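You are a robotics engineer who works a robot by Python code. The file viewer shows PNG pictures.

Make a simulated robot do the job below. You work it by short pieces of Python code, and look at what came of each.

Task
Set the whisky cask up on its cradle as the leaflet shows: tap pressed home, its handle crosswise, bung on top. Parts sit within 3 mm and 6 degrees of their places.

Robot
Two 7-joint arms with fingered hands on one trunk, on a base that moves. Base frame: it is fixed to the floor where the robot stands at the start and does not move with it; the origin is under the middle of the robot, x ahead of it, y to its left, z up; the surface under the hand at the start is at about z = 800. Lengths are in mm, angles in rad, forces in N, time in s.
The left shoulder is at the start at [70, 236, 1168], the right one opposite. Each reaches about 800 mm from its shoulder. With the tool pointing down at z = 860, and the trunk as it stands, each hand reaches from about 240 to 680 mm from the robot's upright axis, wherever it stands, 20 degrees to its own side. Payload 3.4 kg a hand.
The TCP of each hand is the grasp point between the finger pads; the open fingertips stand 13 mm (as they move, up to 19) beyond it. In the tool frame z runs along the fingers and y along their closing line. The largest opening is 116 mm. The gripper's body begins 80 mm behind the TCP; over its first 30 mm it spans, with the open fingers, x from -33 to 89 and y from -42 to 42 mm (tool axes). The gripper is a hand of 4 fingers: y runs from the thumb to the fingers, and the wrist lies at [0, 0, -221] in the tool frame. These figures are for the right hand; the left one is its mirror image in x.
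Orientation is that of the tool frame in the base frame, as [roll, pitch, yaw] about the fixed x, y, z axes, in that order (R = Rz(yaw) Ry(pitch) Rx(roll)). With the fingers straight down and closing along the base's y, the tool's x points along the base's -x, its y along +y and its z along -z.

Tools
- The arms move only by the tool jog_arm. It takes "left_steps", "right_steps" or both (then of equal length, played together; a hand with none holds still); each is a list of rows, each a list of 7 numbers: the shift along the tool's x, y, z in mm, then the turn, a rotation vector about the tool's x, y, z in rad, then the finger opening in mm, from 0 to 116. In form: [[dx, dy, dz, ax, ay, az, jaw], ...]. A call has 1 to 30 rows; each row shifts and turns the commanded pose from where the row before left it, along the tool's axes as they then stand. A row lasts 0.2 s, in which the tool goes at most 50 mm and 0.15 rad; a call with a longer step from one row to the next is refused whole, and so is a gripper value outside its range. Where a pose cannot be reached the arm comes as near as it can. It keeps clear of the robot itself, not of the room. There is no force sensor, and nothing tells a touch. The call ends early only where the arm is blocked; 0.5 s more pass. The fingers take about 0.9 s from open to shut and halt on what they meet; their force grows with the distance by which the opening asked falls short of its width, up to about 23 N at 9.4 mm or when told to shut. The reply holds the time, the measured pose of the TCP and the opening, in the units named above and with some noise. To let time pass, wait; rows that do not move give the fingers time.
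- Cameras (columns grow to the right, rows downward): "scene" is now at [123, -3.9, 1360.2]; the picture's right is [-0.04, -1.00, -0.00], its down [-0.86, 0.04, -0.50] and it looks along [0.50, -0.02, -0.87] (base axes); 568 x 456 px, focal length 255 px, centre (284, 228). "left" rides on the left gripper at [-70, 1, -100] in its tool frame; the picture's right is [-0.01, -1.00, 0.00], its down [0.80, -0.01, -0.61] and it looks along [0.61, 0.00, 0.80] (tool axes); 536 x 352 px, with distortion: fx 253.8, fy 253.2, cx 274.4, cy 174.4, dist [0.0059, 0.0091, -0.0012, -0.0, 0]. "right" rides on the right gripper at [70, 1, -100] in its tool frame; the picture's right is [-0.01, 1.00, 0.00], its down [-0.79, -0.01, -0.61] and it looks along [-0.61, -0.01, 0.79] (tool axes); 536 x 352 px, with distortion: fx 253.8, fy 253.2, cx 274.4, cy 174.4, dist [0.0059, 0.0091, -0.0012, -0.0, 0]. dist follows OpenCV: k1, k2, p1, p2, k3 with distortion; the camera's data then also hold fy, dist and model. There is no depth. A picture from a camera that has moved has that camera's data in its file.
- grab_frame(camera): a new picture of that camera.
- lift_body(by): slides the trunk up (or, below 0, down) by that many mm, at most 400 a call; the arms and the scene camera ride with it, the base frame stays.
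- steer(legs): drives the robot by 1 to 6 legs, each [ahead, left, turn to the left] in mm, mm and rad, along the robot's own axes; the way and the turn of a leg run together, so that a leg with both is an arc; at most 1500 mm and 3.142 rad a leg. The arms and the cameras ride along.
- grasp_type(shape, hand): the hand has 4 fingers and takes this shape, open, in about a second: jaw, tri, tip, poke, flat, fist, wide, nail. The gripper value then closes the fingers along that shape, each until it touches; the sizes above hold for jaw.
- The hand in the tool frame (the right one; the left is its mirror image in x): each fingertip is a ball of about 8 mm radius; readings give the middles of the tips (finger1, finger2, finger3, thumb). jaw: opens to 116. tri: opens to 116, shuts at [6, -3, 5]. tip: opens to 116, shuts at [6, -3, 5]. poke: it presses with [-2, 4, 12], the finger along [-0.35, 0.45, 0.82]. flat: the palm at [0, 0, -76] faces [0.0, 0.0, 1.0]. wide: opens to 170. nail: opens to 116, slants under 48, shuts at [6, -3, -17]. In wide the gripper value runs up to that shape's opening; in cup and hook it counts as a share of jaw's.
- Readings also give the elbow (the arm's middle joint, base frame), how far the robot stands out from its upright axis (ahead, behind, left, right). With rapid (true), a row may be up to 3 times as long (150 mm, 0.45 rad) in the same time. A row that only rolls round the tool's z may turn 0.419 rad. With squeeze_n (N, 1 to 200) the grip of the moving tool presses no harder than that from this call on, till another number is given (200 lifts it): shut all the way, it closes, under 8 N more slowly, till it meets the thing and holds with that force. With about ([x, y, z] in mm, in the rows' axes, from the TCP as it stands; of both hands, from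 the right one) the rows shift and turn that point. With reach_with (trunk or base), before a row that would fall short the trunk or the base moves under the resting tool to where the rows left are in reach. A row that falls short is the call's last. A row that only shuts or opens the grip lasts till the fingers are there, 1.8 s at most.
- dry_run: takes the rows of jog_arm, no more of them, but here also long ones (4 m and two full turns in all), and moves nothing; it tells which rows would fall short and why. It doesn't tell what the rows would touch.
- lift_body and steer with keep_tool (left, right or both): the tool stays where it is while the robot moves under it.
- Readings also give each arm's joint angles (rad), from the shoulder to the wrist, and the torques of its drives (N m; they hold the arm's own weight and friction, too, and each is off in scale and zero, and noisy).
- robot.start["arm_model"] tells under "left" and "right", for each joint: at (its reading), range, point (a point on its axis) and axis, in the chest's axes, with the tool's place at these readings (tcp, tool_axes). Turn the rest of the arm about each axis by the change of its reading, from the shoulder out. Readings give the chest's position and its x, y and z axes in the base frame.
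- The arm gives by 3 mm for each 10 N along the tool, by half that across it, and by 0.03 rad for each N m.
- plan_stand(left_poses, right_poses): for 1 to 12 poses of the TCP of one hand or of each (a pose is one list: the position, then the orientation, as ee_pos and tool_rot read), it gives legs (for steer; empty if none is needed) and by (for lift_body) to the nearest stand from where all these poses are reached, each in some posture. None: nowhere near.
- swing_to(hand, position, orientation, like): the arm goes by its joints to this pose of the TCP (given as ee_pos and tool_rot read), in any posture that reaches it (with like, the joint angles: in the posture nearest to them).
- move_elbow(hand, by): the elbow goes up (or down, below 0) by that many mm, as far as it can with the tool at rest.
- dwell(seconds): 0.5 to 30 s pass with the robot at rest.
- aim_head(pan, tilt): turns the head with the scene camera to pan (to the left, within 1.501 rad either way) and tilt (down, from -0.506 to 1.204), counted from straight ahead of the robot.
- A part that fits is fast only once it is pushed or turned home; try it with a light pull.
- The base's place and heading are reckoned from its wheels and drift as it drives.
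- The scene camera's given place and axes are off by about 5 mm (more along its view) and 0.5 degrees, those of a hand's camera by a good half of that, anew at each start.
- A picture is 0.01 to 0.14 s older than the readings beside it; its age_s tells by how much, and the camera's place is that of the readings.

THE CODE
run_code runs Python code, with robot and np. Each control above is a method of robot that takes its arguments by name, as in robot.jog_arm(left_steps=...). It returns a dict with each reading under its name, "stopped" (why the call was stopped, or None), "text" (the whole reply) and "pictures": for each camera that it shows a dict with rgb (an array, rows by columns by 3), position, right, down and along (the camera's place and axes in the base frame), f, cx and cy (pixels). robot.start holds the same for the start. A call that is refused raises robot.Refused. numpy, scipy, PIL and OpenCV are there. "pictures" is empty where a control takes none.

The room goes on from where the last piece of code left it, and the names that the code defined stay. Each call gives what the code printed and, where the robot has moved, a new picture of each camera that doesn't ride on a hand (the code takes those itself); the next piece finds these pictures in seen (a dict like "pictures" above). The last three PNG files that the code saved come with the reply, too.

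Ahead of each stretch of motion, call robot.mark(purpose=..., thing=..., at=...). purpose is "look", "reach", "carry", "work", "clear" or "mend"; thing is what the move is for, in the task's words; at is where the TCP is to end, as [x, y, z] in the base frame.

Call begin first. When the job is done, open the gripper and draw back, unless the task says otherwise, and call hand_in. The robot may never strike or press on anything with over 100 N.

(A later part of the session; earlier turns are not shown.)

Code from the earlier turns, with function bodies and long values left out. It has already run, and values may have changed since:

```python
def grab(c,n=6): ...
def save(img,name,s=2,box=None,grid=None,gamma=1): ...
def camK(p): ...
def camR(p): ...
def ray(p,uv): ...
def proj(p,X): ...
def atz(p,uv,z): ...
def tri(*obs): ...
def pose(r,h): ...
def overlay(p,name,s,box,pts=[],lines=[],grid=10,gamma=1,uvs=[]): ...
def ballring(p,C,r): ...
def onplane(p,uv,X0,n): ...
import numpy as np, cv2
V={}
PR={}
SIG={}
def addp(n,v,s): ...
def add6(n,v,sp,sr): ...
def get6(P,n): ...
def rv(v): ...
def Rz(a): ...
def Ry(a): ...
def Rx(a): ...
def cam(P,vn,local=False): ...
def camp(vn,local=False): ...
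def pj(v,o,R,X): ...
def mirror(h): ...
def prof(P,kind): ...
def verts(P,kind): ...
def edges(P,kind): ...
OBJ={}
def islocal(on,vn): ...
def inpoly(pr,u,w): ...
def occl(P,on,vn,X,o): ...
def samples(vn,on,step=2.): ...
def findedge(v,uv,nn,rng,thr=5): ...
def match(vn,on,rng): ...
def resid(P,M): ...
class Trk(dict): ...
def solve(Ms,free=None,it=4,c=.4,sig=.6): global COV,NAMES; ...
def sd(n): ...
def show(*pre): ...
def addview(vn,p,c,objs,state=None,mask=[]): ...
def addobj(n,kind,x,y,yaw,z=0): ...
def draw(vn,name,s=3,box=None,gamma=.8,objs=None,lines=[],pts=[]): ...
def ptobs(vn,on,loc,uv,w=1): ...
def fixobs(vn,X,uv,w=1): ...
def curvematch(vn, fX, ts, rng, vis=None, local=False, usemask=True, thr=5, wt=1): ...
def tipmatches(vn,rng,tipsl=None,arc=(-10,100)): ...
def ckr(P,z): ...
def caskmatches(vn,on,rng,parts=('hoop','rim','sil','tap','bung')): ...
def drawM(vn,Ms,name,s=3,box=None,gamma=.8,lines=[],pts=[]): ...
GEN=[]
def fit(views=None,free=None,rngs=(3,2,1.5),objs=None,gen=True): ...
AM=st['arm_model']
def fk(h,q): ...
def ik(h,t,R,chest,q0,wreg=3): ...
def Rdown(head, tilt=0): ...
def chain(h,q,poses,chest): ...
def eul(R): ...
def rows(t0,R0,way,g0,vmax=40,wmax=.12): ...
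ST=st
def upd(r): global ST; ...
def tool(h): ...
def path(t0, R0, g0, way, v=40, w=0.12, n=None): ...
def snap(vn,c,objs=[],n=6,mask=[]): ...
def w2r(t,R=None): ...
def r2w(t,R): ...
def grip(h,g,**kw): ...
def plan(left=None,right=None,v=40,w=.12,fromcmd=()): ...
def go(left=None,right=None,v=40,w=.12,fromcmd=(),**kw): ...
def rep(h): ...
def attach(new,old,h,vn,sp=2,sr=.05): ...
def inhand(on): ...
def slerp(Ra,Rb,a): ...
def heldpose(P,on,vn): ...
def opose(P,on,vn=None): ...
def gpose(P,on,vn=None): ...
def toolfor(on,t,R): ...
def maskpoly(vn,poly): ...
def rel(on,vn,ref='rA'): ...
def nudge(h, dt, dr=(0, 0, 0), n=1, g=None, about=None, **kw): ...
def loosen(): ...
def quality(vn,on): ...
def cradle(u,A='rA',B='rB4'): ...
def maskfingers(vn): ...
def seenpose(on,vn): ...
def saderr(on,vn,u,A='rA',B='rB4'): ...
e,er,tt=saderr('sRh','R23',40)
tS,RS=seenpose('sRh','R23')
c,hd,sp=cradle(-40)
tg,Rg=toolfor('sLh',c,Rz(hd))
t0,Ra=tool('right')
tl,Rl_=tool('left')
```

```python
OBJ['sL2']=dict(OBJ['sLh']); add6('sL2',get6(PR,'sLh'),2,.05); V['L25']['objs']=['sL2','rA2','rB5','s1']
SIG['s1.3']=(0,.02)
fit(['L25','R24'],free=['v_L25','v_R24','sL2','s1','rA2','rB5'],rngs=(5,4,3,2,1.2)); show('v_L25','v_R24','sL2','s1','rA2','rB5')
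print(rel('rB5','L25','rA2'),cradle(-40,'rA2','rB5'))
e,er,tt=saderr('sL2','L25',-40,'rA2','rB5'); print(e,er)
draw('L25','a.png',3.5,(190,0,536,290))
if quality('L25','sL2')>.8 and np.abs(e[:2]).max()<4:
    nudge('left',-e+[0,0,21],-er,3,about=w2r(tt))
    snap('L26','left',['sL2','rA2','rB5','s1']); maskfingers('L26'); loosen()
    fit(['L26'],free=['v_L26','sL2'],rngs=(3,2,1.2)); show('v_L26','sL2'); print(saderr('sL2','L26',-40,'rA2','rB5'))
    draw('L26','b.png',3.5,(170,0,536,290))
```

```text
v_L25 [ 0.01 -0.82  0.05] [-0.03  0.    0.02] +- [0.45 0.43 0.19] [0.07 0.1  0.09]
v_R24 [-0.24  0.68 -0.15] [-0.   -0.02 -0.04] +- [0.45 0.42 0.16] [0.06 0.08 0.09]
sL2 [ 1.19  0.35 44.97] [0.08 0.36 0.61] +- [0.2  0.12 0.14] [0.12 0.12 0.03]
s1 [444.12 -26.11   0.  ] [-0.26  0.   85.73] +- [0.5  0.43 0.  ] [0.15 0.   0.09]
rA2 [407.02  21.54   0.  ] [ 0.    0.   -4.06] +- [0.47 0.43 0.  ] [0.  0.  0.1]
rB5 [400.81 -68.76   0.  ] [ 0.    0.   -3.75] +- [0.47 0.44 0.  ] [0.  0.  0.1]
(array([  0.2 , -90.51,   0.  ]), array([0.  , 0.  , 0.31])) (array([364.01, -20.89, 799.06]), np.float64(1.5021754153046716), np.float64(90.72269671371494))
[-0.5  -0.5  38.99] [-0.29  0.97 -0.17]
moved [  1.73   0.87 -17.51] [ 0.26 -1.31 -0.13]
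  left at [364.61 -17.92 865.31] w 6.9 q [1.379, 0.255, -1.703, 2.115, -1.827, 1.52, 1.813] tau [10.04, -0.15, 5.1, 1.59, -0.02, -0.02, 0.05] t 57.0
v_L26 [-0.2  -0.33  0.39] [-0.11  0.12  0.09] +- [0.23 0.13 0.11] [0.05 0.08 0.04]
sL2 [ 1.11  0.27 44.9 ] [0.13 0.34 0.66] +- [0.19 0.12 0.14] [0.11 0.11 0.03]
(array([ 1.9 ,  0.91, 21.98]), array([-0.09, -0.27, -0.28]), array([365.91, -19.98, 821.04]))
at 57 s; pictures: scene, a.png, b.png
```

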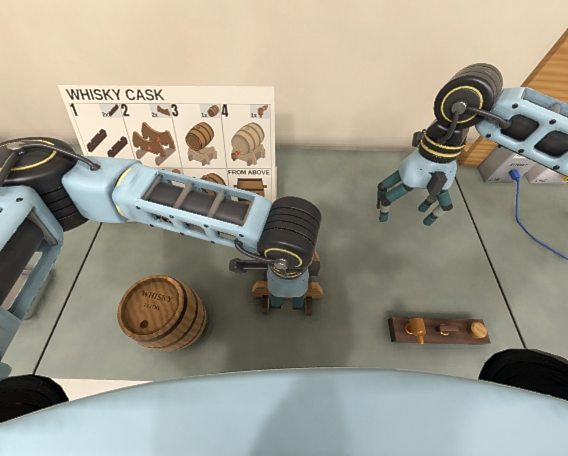

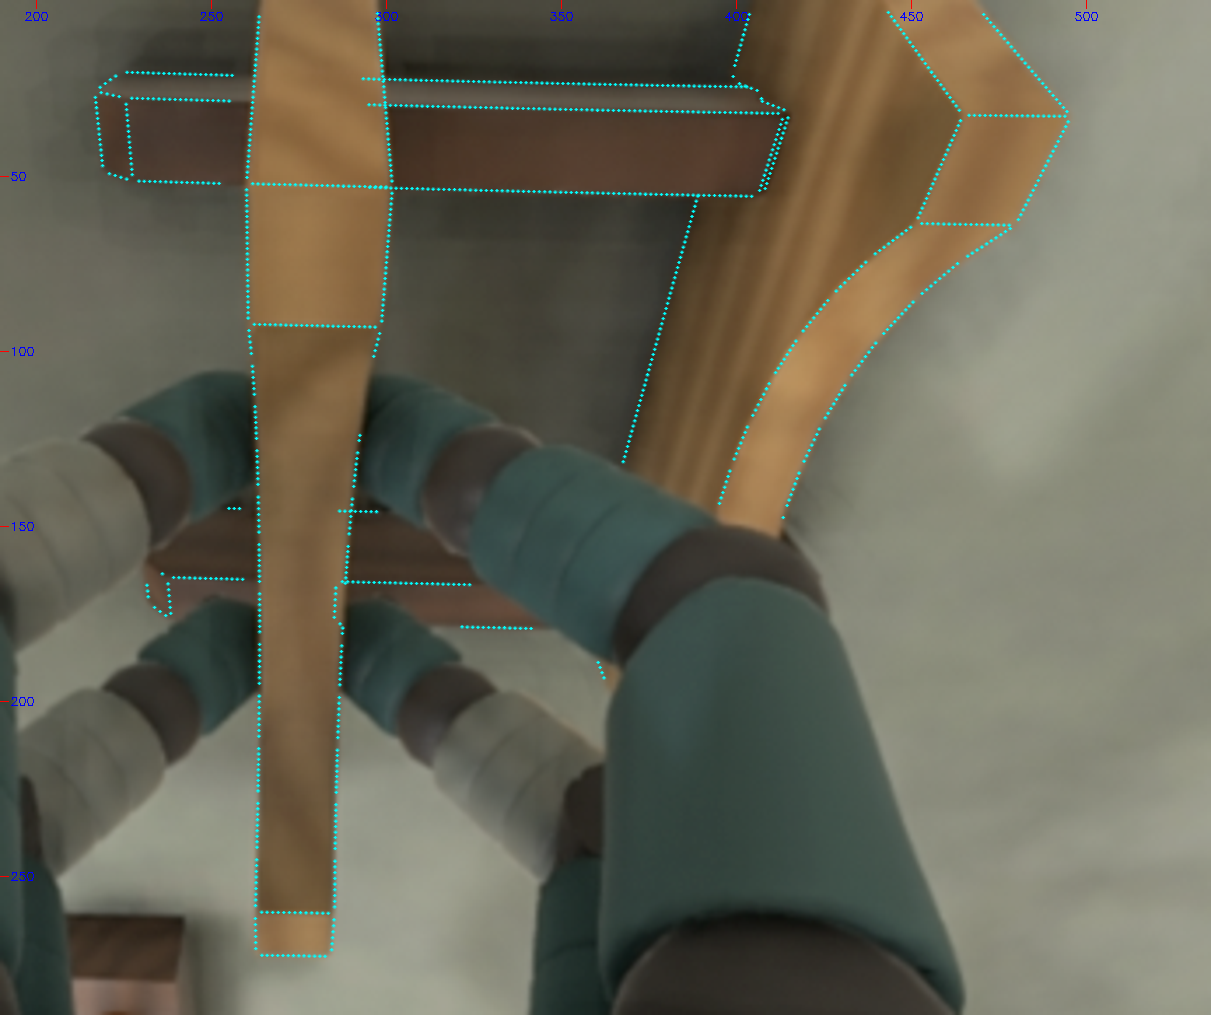

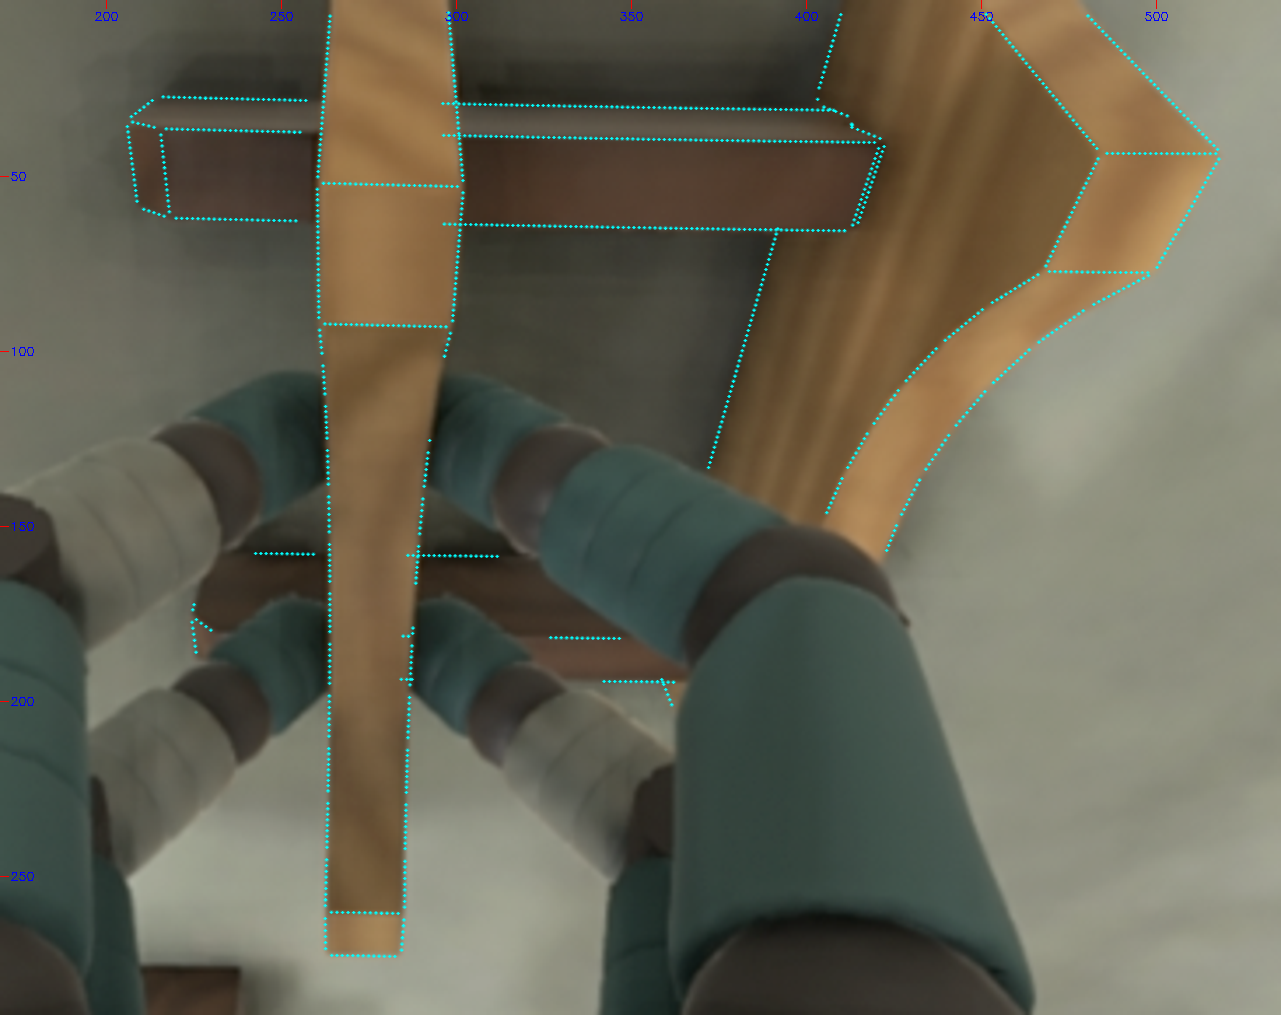

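```python
def lstep(vn):
    snap(vn,'left',['sL2','rA2','rB5','s1']); maskfingers(vn); loosen()
    fit([vn],free=['v_'+vn,'sL2'],rngs=(3,2,1.2)); e,er,tt=saderr('sL2',vn,-40,'rA2','rB5'); print(vn,e,er,np.round([quality(vn,o) for o in V[vn]['objs']],2)); return e,er,tt
nudge('left',[-1.7,-.7,-4.5],(0,0,.2),2)
e,er,tt=lstep('L27')
if np.abs(e[:2]).max()<1.1:
    nudge('left',[-e[0]*.7,-e[1]*.7,-8],(0,0,0),3)
    e,er,tt=lstep('L28')
draw(list(V)[-1],'b.png',3.5,(170,0,536,290))
```

```text
moved [-2.44 -0.69 -4.4 ] [ 0.    0.08 -0.  ]
  left at [362.17 -18.62 860.91] w 6.9 q [1.372, 0.25, -1.712, 2.114, -1.836, 1.517, 1.82] tau [10.11, -0.83, 4.86, 1.72, -0.03, -0.12, 0.05] t 57.8
L27 [-0.11  0.41 18.17] [-0.02 -0.27 -0.32] [0.94 0.84 0.49 0.81]
moved [-0.88 -1.48 -6.63] [0.02 0.02 0.45]
  left at [361.29 -20.09 854.28] w 7.0 q [1.358, 0.243, -1.728, 2.101, -1.857, 1.504, 1.827] tau [9.81, 0.02, 4.95, 1.63, -0.01, -0.19, 0.07] t 58.7
L28 [-0.52  0.27  9.62] [ 0.15 -0.4  -0.27] [0.94 0.67 0.68 0.74]
at 59 s; pictures: scene, b.png
```

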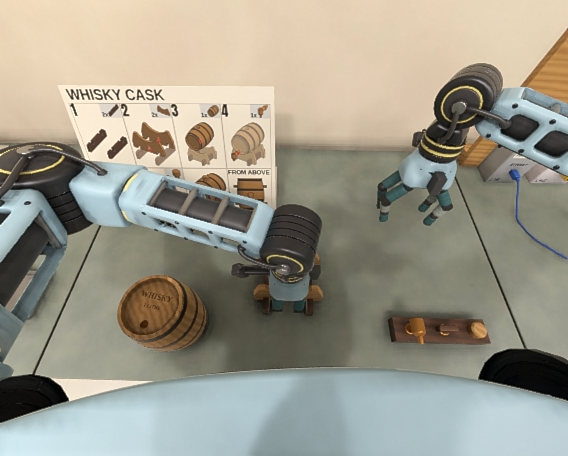

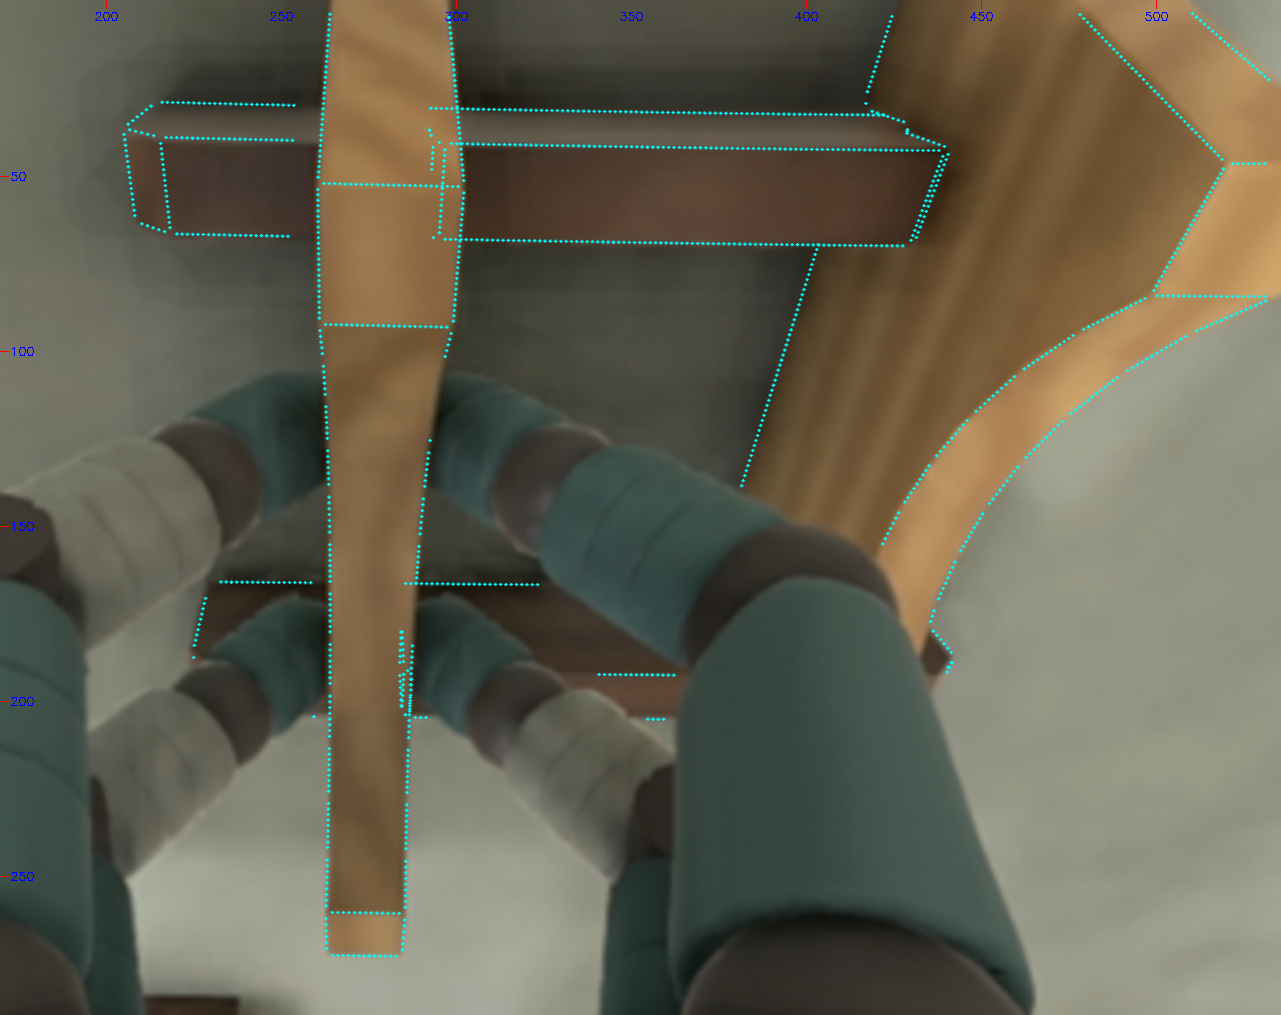

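```python
robot.mark(purpose='work',thing='second saddle',at=list(tool('left')[0]-[0,0,10]))
nudge('left',[.3,0,-12],(0,0,0),3)
e,er,tt=lstep('L29')
for vn in ['L27','L28','L29']: V[vn]['objs']=[]
if e[2]<1.2:
    tS,RS=seenpose('sL2','L29')
    OBJ['s2']=dict(kind='saddle'); add6('s2',[tS[0],tS[1],0,0,0,np.arctan2(RS[1,0],RS[0,0])],[5,5,1],[.02,0,.1])
    t0,Ra=tool('left')
    robot.mark(purpose='clear',thing='second saddle',at=list(t0+[0,0,110]))
    grip('left',30)
    go(left=[(t0+[0,0,30],Ra,32),(t0+[0,0,110],Ra,60)],v=28)
    for n,o in [('rA3','rA2'),('rB6','rB5'),('s1b','s1')]: OBJ[n]=dict(OBJ[o]); add6(n,get6(PR,o),[1,1,0],[0,0,.02])
    CR=['s2','s1b','rA3','rB6']
    snap('L30','left',CR); snap('R30','right',CR); snap('S30','scene',[]); loosen()
    draw('L30','a.png',2.5); draw('R30','b.png',5,(0,80,200,280))
```

```text
moved [ 0.54  0.36 -9.67] [-0.02 -0.05 -0.04]
  left at [361.83 -19.73 844.61] w 7.2 q [1.344, 0.243, -1.749, 2.089, -1.881, 1.491, 1.822] tau [7.99, -0.95, 2.97, 0.92, 0.03, -0.16, -0.03] t 59.7
L29 [-0.4   0.98  0.41] [ 0.43 -0.14 -0.16] [0.95 0.74 0.59 0.82]
  left at [362.67 -20.36 841.08] w 30.4 q [1.34, 0.243, -1.754, 2.087, -1.887, 1.485, 1.822] tau [10.44, -0.37, 5.0, 1.31, 0.0, 0.03, 0.01] t 60.8
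[[-19.9, 24.4, 5.1], [18.7, 23.7, 5.3], [19.3, -22.7, 4.4], [-18.6, -22.6, 5.0]]
left 6 rows, err [-3.27 -0.39  1.38] [ 0.1   0.18 -0.46]
  left at [358.56 -20.13 955.99] w 58.9 q [1.524, 0.241, -1.499, 2.161, -1.574, 1.653, 1.852] tau [10.89, -0.41, 5.37, -0.11, 0.05, 0.06, -0.02] t 62.6
at 63 s; pictures: scene, a.png, b.png
```

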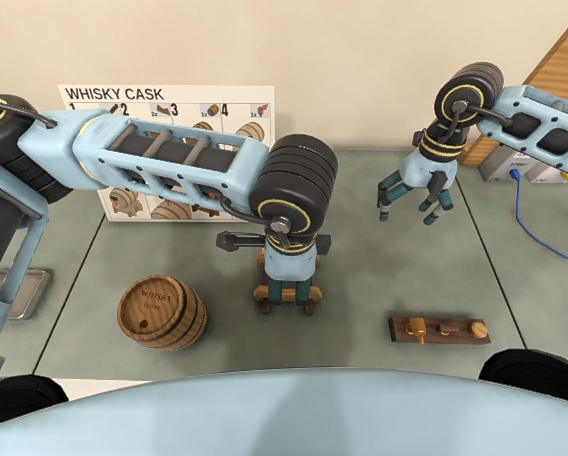

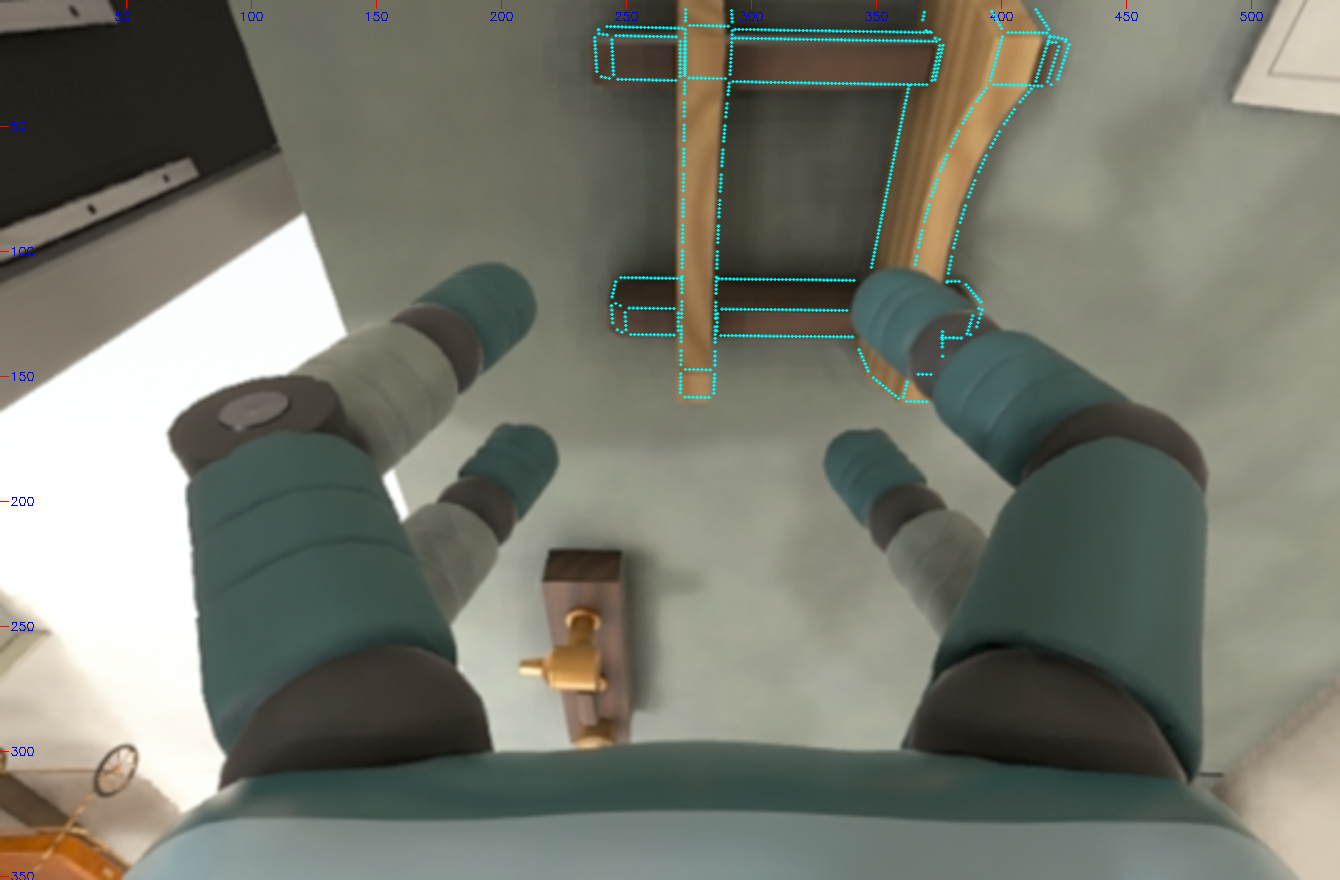

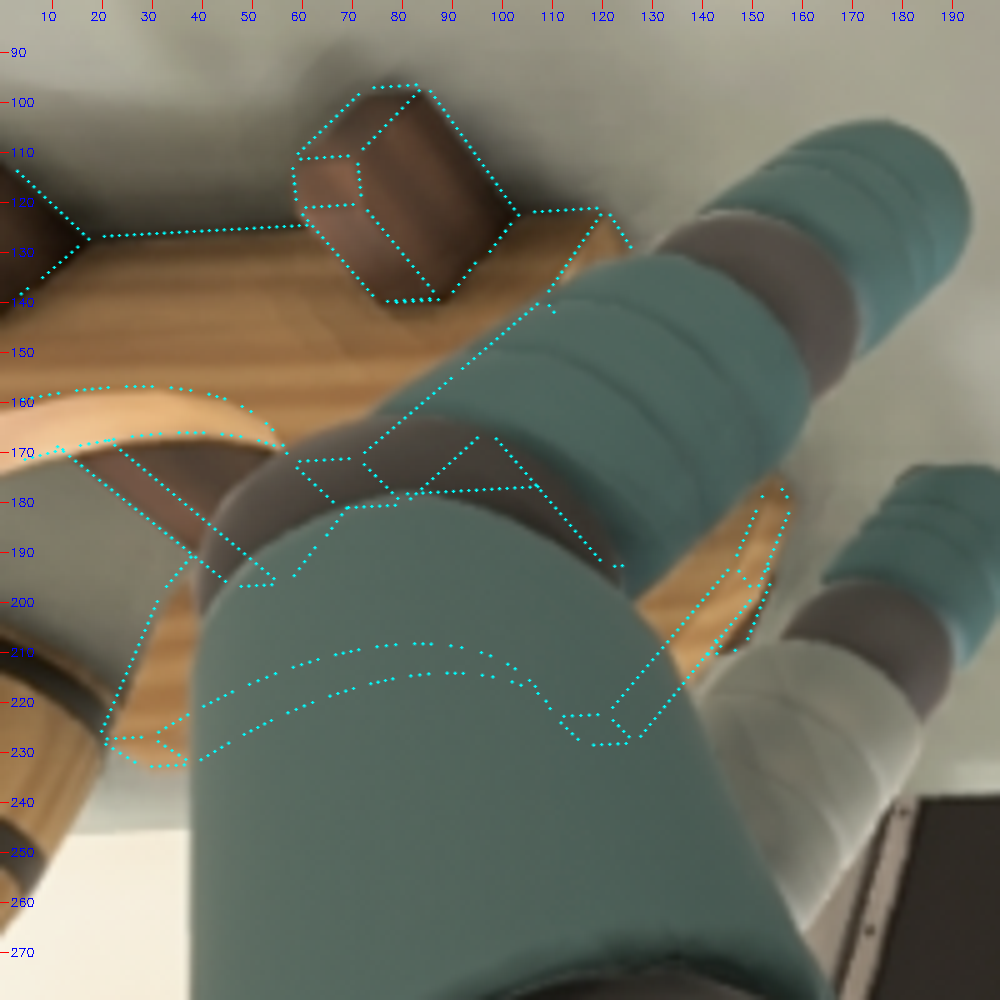

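```python
maskpoly('R30',[(34,352),(34,185),(55,165),(75,158),(105,135),(128,125),(160,100),(200,100),(200,352)]); V['R30']['mask'][200:]=True
maskpoly('L30',[(338,120),(350,104),(375,104),(420,130),(420,170),(360,152),(338,135)])
fit(['L30','R30'],free=['v_L30','v_R30','s2','s1b','rA3','rB6'],rngs=(3,2,1.2)); show('v_L30','v_R30',*CR)
save(V['L30']['p'],'a.png',12,(195,210,275,305),10,.8); save(V['R30']['p'],'b.png',10,(260,180,380,262),10,.8); save(V['L11']['p'],'c.png',9,(440,215,536,345),10,.8)
```

```text
v_L30 [ 0.64  0.6  -0.04] [ 0.   -0.06  0.07] +- [0.44 0.43 0.29] [0.08 0.09 0.09]
v_R30 [ 0.2  -0.3  -0.15] [-0.02  0.01 -0.04] +- [0.48 0.48 0.45] [0.07 0.09 0.08]
s2 [362.85 -20.5    1.35] [-0.04  0.   86.26] +- [0.55 0.55 0.65] [0.37 0.   0.13]
s1b [443.39 -26.27   0.  ] [-0.26  0.   86.09] +- [0.4  0.39 0.  ] [0.   0.   0.13]
rA3 [406.28  21.01   0.  ] [ 0.    0.   -3.41] +- [0.42 0.41 0.  ] [0.   0.   0.18]
rB6 [399.98 -68.85   0.  ] [ 0.   0.  -3.3] +- [0.4  0.41 0.  ] [0.   0.   0.17]
at 63 s; pictures: a.png, b.png, c.png
```

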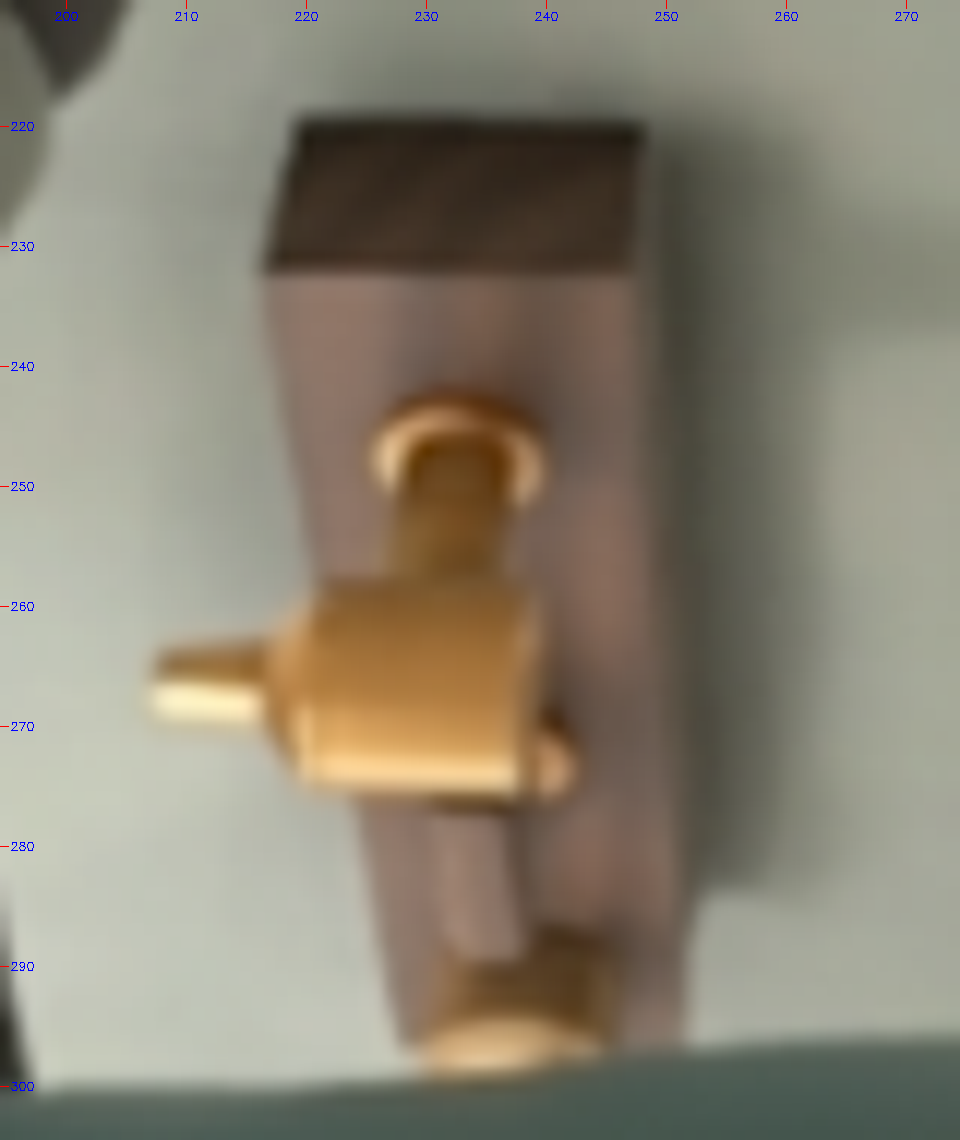

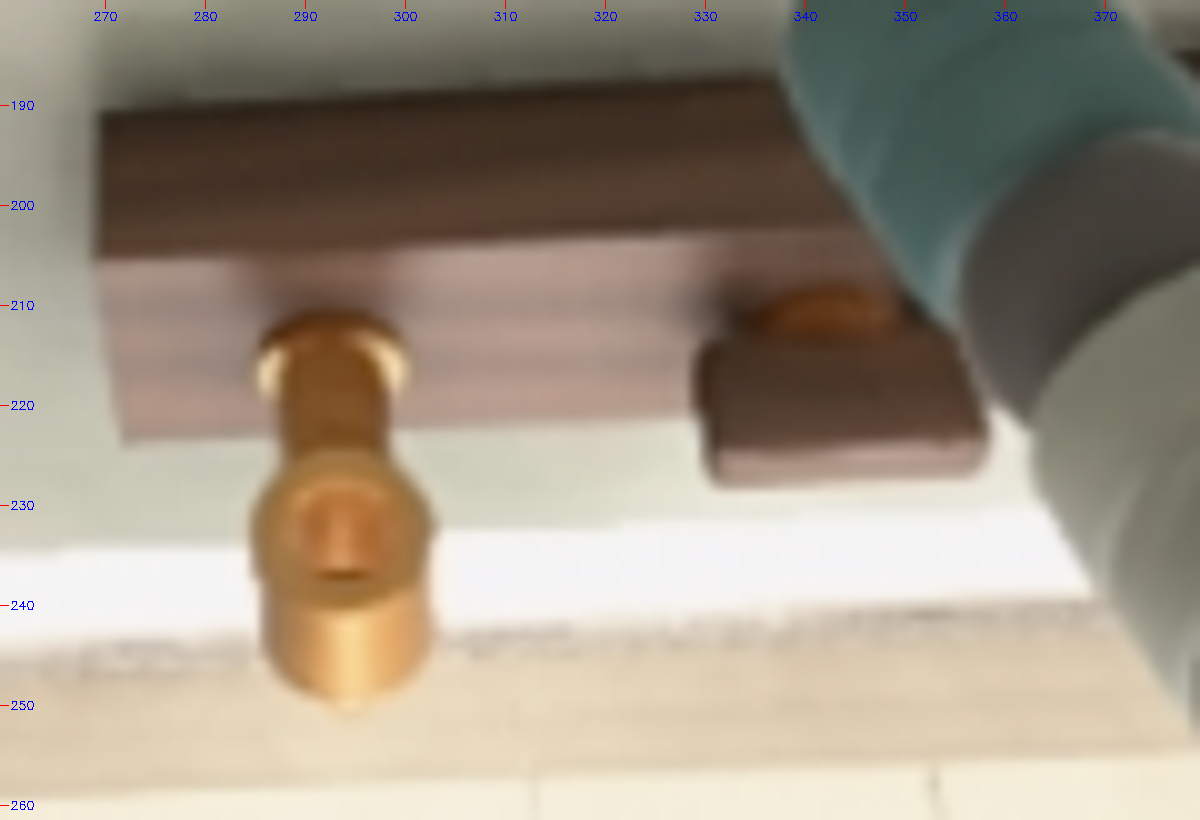

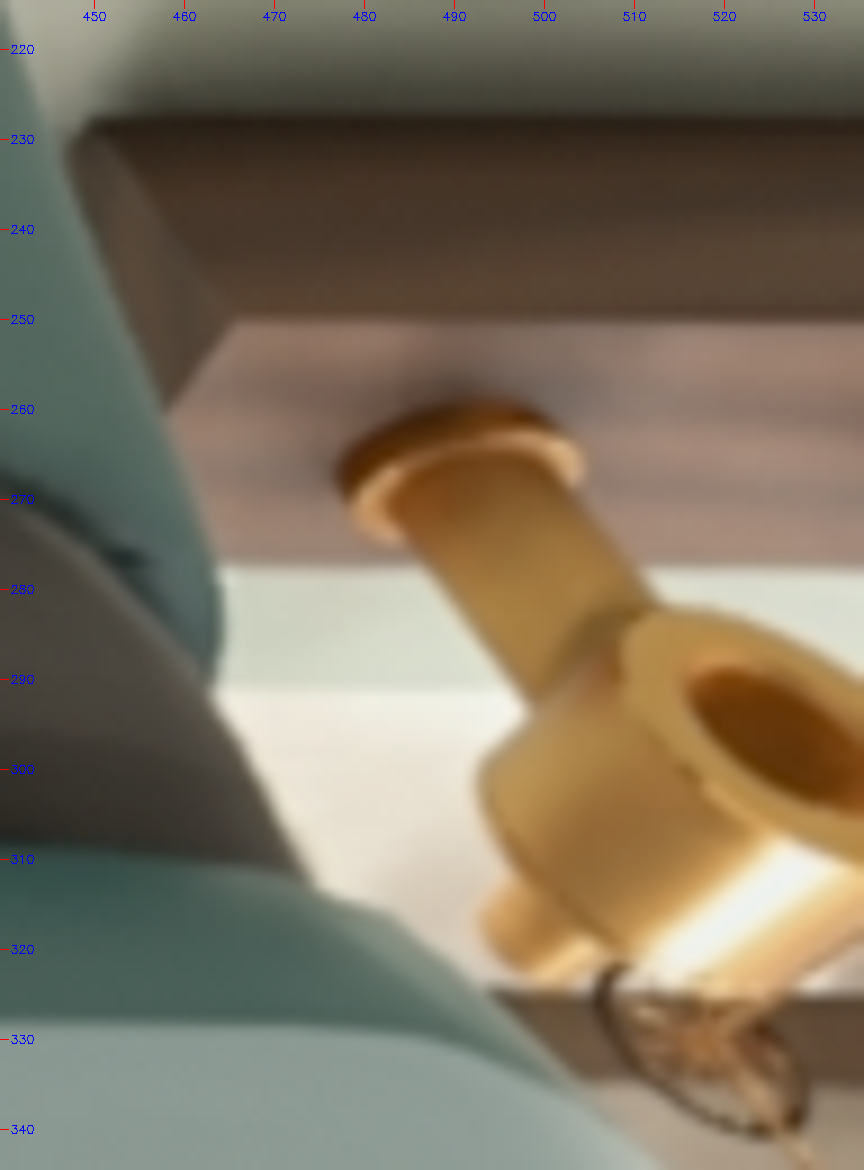

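```python
L,Rr,L1_,S=camp('L30'),camp('R30'),camp('L11'),camp('S2')
fl=tri((L,(232.5,248)),(Rr,(292.8,216.3)),(L1_,(491.5,268.5))); so=tri((Rr,(293.7,232.3)),(L1_,(526,296.5)),(L,(238,267.5))); sp=tri((L,(207.3,266.5)),(S,(421.3,344)))
print(fl,so,sp,sep='\n')
print('holder',tri((L,(247.5,232.2)),(Rr,(269,205.5)),(L1_,(466,250.2))),tri((L,(216.3,232.2)),(Rr,(271.7,223.8))))
print('handle top',tri((Rr,(344.3,225.7)),(S,(448,328.7))),'bung top',tri((S,(478,330)),(camp('S0'),(459.8,282.8)),(L,(236.5,298))))
src4=r'''
AX={'x':np.array([[0,1,0],[0,0,1],[1,0,0.]]),'z':np.eye(3)}
def prims(P,kind):
    if kind=='tap':
        g=lambda k:P['t_'+k]
        return [('z',-g('b0'),g('b1'),g('rb'),g('rb')),('z',-g('b2'),-g('b0'),g('rc'),g('rb')),('z',-g('b3'),-g('b2'),g('rp1'),g('rp0')),('x',0,g('f0'),g('rn'),g('rn')),('x',g('f0'),g('f1'),g('rf'),g('rf')),('x',g('f1'),g('s0'),g('rs'),g('rs')),('x',g('s0'),g('s1'),g('rs'),g('rt'))]
    if kind=='bung':
        g=lambda k:P['b_'+k]
        return [('z',0,g('h1'),g('r0'),g('r1')),('z',g('h1'),g('h2'),g('r1'),g('r2')),('z',-g('s0'),0,g('rs'),g('rs')),('z',-g('s1'),-g('s0'),g('rt'),g('rs'))]
    if kind=='handle':
        g=lambda k:P['h_'+k]
        return [('z',0,g('f'),g('rf'),g('rf')),('z',-g('s0'),0,g('rs'),g('rs')),('z',-g('s1'),-g('s0'),g('rt'),g('rs'))]
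def inside(P,kind,q,eps=.05):
    ins=np.zeros(q.shape[:-1],bool)
    for ax,a,b,ra,rb in prims(P,kind):
        p=q@AX[ax].T; f=(p[...,2]-a)/(b-a); ins|=(p[...,2]>a+eps*0)&(p[...,2]<b)&(np.hypot(p[...,0],p[...,1])<ra+(rb-ra)*f-eps)
    if kind=='handle': ins|=(np.abs(q[...,0])<P['h_T']/2-eps)&(np.abs(q[...,1])<P['h_L']/2-eps)&(q[...,2]>P['h_f'])&(q[...,2]<P['h_H']-eps)
    return ins
def solidmatches(vn,on,rng,hide=None,skip=()):
    kind=OBJ[on]['kind']; loc=islocal(on,vn); out=[]; T=np.radians(np.arange(0,360,2.))
    def Lo(P,o): t,R=gpose(P,on,vn); return (o-t)@R
    def add(fl,ts,wt=1):
        def fX(P,o,ts): t,R=gpose(P,on,vn); return fl(P,Lo(P,o),ts)@R.T+t
        def vis(P,o,ts):
            l=Lo(P,o); x=fl(P,l,ts); d=l-x; d/=np.linalg.norm(d,axis=1)[:,None]
            ok=~inside(P,kind,x[:,None]+d[:,None]*np.arange(.4,70,.6)[None,:,None]).any(1)
            if hide is not None: ok&=~hide(x)
            return ok
        M=curvematch(vn,fX,ts,rng,vis,loc,wt=wt)
        if M: out.append(M)
    for i,pr in enumerate(prims(PR,kind)):
        if i in skip: continue
        A=AX[pr[0]]
        for e in (0,1):
            if kind=='tap' and (i,e) in((3,0),(1,1),(6,0),(5,1)): continue
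            def fl(P,l,ts,i=i,e=e,A=A):
                p=prims(P,kind)[i]; return np.c_[p[3+e]*np.cos(ts),p[3+e]*np.sin(ts),np.full(len(ts),p[1+e])]@A
            add(fl,T,.6)
        for s in (1,-1):
            def fl(P,l,ts,i=i,s=s,A=A):
                _,a,b,ra,rb=prims(P,kind)[i]; l=A@l; z=a+(b-a)*ts; r=ra+(rb-ra)*ts; k=(ra-rb)/(b-a)
                an=np.arctan2(l[1],l[0])+s*np.arccos(np.clip((r-k*(l[2]-z))/np.hypot(l[0],l[1]),-.999,.999)); return np.c_[r*np.cos(an),r*np.sin(an),z]@A
            if pr[2]-pr[1]>3.5: add(fl,np.linspace(.08,.92,40))
    if kind=='tap':
        o,_=cam(PR,vn,loc); l=Lo(PR,o)
        if (l[2]-PR['t_b1'])/np.linalg.norm(l)>.2: add(lambda P,l,ts:np.c_[P['t_ro']*np.cos(ts),P['t_ro']*np.sin(ts),np.full(len(ts),P['t_b1']+.1)],T,.5)
    if kind=='handle':
        def hv(P):
            L,H,f,c,t=P['h_L']/2,P['h_H'],P['h_f'],P['h_c'],P['h_T']/2
            pr=[(-L+c,f),(L-c,f),(L,f+c),(L,H-c),(L-c,H),(-L+c,H),(-L,H-c),(-L,f+c)]
            return np.array([(s*t,y,z) for s in(-1,1) for y,z in pr])
        E=[(i+o,(i+1)%8+o) for o in(0,8) for i in range(0,8,2)]+[(i,i+8) for i in(1,2,3,4,5,6,7,0)]
        for i,j in E: add(lambda P,l,ts,i=i,j=j:hv(P)[i]+np.outer(ts,hv(P)[j]-hv(P)[i]),np.linspace(.08,.92,50),1 if j!=i+8 else .5)
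    return out
'''
exec(src4)
for k,v in dict(b0=14,b1=10,b2=18,b3=32,rb=11,rc=7,rp0=4.7,rp1=3.7,f0=33,f1=36,rn=7.3,rf=10,s0=50,s1=54,rs=5.8,rt=4,ro=6.3).items(): addp('t_'+k,v,2)
def Rtap(head): b=Rz(np.radians(head))[:,0]; s=np.array([0,0,-1.]); return np.c_[s,np.cross(b,s),b]
OBJ['tap']=dict(kind='tap',R0=Rtap(-4)); add6('tap',[fl[0][0],fl[0][1],so[0][2],0,0,0],5,[.005,.005,.1])
for vn in ['R30']: V[vn]['mask'][170:,230:335]=False
Ms=sum([solidmatches(vn,'tap',2,skip=(5,6)) for vn in ['L30','R30','L11','S2']],[])
drawM('L30',Ms,'a.png',12,(195,230,255,285)); drawM('R30',Ms,'b.png',12,(270,200,320,262)); drawM('L11',Ms,'c.png',9,(460,250,536,335))
```

```text
(array([ 286.29, -256.38,  828.37]), [array([0.2, 0.4]), array([0.2, 0.6]), array([-1.4, -1.2])])
(array([ 297.85, -256.82,  859.43]), [array([0.1, 0.9]), array([-0.4, -1.2]), array([ 0.1, -0.2])])
(array([ 255.56, -256.72,  857.34]), [array([0.5, 0.3]), array([-0.2,  0.4])])
holder (array([ 310.88, -227.77,  824.52]), [array([-0.2,  0.8]), array([-0.1,  0.3]), array([-1.2, -1.5])]) (array([ 267.3 , -224.48,  824.22]), [array([-0.1,  0.1]), array([-0.1, -0.1])])
handle top (array([ 281.05, -321.53,  845.37]), [array([0.6, 0.3]), array([-0.5, -0. ])]) bung top (array([ 276.4 , -383.27,  838.22]), [array([-0.2,  0.3]), array([-0.1,  0.5]), array([0.8, 0.7])])
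at 63 s; pictures: a.png, b.png, c.png
```

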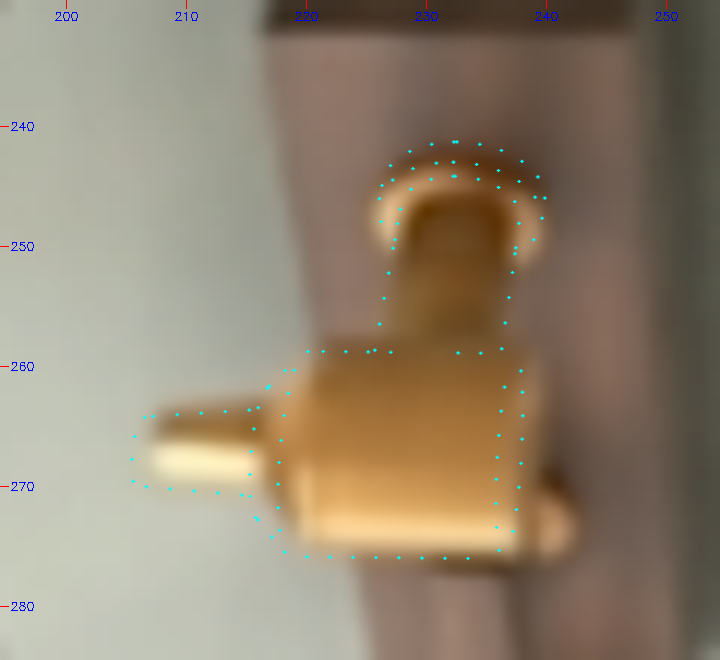

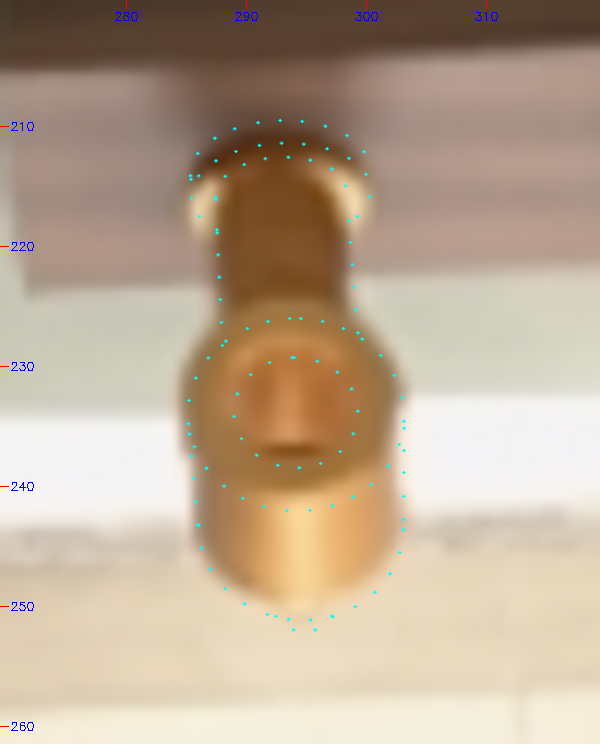

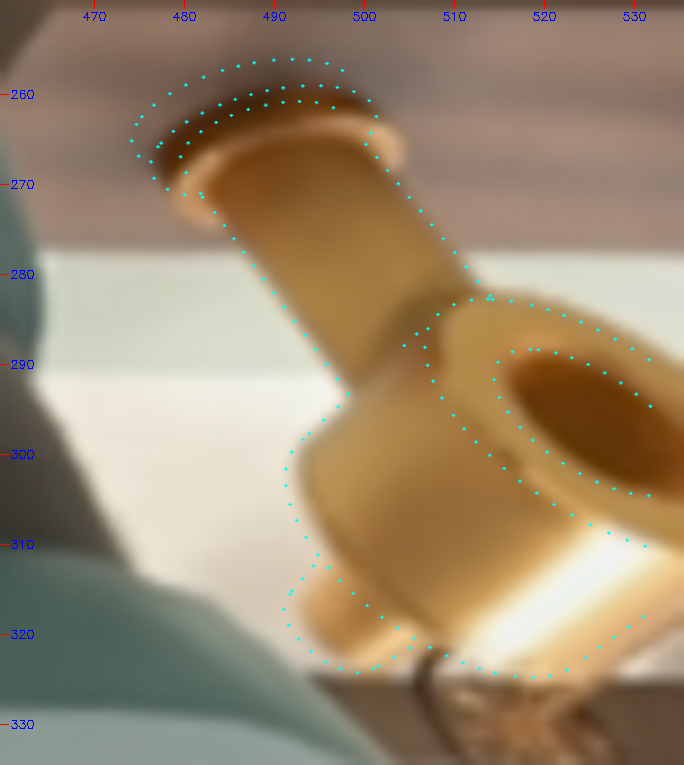

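```python
PR['tap.2']=858.3; PR['t_f0']=30; PR['t_f1']=33; PR['t_b1']=11; PR['t_b0']=13; PR['t_b3']=31
for vn in ['L30','R30','L11','S2']: GEN.append((vn,'tap',lambda r,vn=vn:solidmatches(vn,'tap',r,skip=(5,6))))
Ms=fit(['L30','R30','L11','S2'],free=['tap','t_','v_L30','v_R30','v_L11'],rngs=(2.5,2,1.5,1.2)); show('tap','t_')
drawM('L30',Ms,'a.png',12,(195,230,255,285)); drawM('L11',Ms,'c.png',9,(460,250,536,335))
tC=(opose(PR,'s2')[0]+opose(PR,'s1b')[0])/2; tC[2]=PR['zt']+103.6; hC=np.radians(-3.7)
RC=Rz(hC)@Ry(-np.pi/2)   # cask lying: own z to -x, own x up
t0c,R0c=gpose(PR,'ck'); print(tC,t0c)
def caskgrip(phi,a,flip=False):
    phi,a=np.radians([phi,a]); rad=np.array([np.cos(phi),np.sin(phi),0]); A=np.array([0,0,1.])
    z=-(np.sin(a)*rad+np.cos(a)*A); x=np.cos(a)*rad-np.sin(a)*A   # camera (-x) on the tap side
    if a<.1: x=-x
    if flip: x=-x
    return np.c_[x,np.cross(z,x),z]
def bestik(h,t,R,chest,q0,n=12):
    rng=np.random.default_rng(0); out=[]
    for k in range(n):
        q=q0 if k==0 else q0+rng.normal(0,.6,7)
        for _ in range(2): q,e,p=ik(h,t,R,chest,q,1)
        lo,hi=np.array(AM[h]['range']).T; out.append((e>1,np.linalg.norm(q-q0),q,e,p,np.minimum(q-lo,hi-q).min()))
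    out.sort(key=lambda x:x[:2]); return out[0][2:]
qL=np.array(ST['left_joint angles']); qR=np.array(ST['right_joint angles'])
for bx in [90,-30,-120]:
  ch=np.array([2.8+bx,-1,1168.3])
  for phi,a in [(45,65),(30,60),(60,70),(0,50)]:
    G=caskgrip(phi,a)
    q1,e1,p1,m1=bestik('left',t0c,R0c@G,ch,qL,5); q2,e2,p2,m2=bestik('left',tC,RC@G,ch,q1,5)
    print(bx,phi,a,'start',q1,'e%.0f m%.2f'%(e1,m1),p1[3].round(),p1[5].round(),'| end',q2,'e%.0f m%.2f'%(e2,m2),p2[3].round(),p2[5].round())
```

```text
tap [ 286.36 -256.44  858.59] [ 0.06 -0.07 -0.09] +- [0.26 0.27 0.3 ] [0.25 0.24 0.5 ]
t_b0=12.27(0.29) t_b1=11.79(0.26) t_b2=17.49(0.53) t_b3=30.45(0.53) t_rb=11.22(0.08) t_rc=5.89(0.85) t_rp0=4.72(0.44) t_rp1=3.37(0.26) t_f0=31.75(0.22) t_f1=34.84(0.29) t_rn=7.28(0.09) t_rf=8.41(0.23) t_s0=50.00(2.00) t_s1=54.00(2.00) t_rs=5.80(2.00) t_rt=4.00(2.00) t_ro=6.88(0.23)
[403.12 -23.38 902.66] [323.18 196.92 874.03]
90 45 65 start [ 1.2   1.13 -1.77  1.83 -0.81  1.58  2.62] e0 m0.38 [ 290.  471. 1112.] [496. 299. 968.] | end [ 0.03  0.6  -0.81  2.51 -2.71  1.16  2.81] e3 m0.00 [188. 373. 932.] [ 323.  124. 1043.]
90 30 60 start [ 1.25  1.01 -1.78  1.85 -0.94  1.67  2.61] e0 m0.33 [ 319.  452. 1110.] [508. 248. 985.] | end [ 0.37  0.54 -1.1   2.51 -2.86  1.49  3.  ] e8 m0.00 [262. 355. 943.] [ 309.   83. 1073.]
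90 60 70 start [ 1.14  1.26 -1.79  1.84 -0.67  1.46  2.6 ] e0 m0.41 [ 258.  487. 1117.] [469. 345. 950.] | end [ 1.65  0.82 -2.37  2.44 -0.46 -0.45  1.51] e1 m0.07 [ 362.  421. 1164.] [ 340.  161. 1006.]
90 0 50 start [ 1.34  0.81 -1.81  1.96 -1.18  1.8   2.5 ] e0 m0.21 [ 362.  414. 1115.] [ 487.  154. 1016.] | end [ 0.79  0.25 -1.42  2.32 -2.86  2.01  3.  ] e32 m0.00 [355. 275. 980.] [ 294.   -2. 1092.]
-30 45 65 start [ 1.27  0.77 -1.76  1.24 -0.72  1.81  2.5 ] e0 m0.20 [ 244.  406. 1100.] [496. 299. 968.] | end [ 0.5   0.63 -0.9   2.15 -2.37  1.    2.8 ] e0 m0.20 [168. 379. 972.] [ 319.  124. 1045.]
-30 30 60 start [ 1.47  0.62 -2.04  1.24 -0.71  1.81  2.32] e0 m0.20 [ 274.  375. 1133.] [508. 248. 985.] | end [ 0.49  0.45 -0.91  2.18 -2.67  1.36  2.8 ] e0 m0.20 [177. 333. 951.] [ 299.   80. 1069.]
-30 60 70 start [ 1.1   0.91 -1.57  1.3  -0.66  1.72  2.61] e0 m0.29 [ 209.  434. 1082.] [469. 345. 950.] | end [ 0.76  0.85 -1.23  2.05 -1.92  0.48  2.68] e0 m0.32 [ 185.  423. 1030.] [ 339.  161. 1007.]
-30 0 50 start [ 1.6   0.48 -2.11  1.39 -0.97  1.81  2.12] e0 m0.20 [ 293.  340. 1161.] [ 487.  154. 1016.] | end [ 2.61 -0.4  -2.55  1.94 -0.92  0.27  3.  ] e60 m0.00 [ 184.  115. 1368.] [ 324.   -3. 1124.]
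-120 45 65 start [ 1.41  0.29 -2.39  0.48 -0.22  2.01  2.15] e9 m0.00 [ 210.  294. 1105.] [486. 299. 975.] | end [ 1.9   0.43 -2.37  1.79  0.37 -0.09  1.08] e0 m0.20 [ 199.  332. 1232.] [ 319.  124. 1045.]
-120 30 60 start [ 1.46  0.2  -2.44  0.51 -0.38  2.01  1.99] e12 m0.00 [ 217.  272. 1118.] [495. 249. 994.] | end [ 0.85  0.48 -1.08  1.84 -2.42  1.14  2.8 ] e0 m0.20 [ 149.  339. 1011.] [ 299.   80. 1069.]
-120 60 70 start [ 1.37  0.39 -2.37  0.53 -0.05  1.95  2.27] e2 m0.06 [ 200.  322. 1098.] [467. 345. 951.] | end [ 1.47  0.67 -1.94  1.68 -0.56  0.18  1.71] e0 m0.62 [ 177.  386. 1135.] [ 339.  161. 1007.]
-120 0 50 start [ 1.55  0.1  -2.4   0.67 -0.75  1.94  1.71] e1 m0.06 [ 223.  243. 1143.] [ 486.  154. 1017.] | end [ 1.05  0.26 -1.35  1.77 -2.73  1.55  2.87] e1 m0.13 [ 188.  280. 1039.] [ 262.  -14. 1073.]
at 63 s; pictures: a.png, c.png
```

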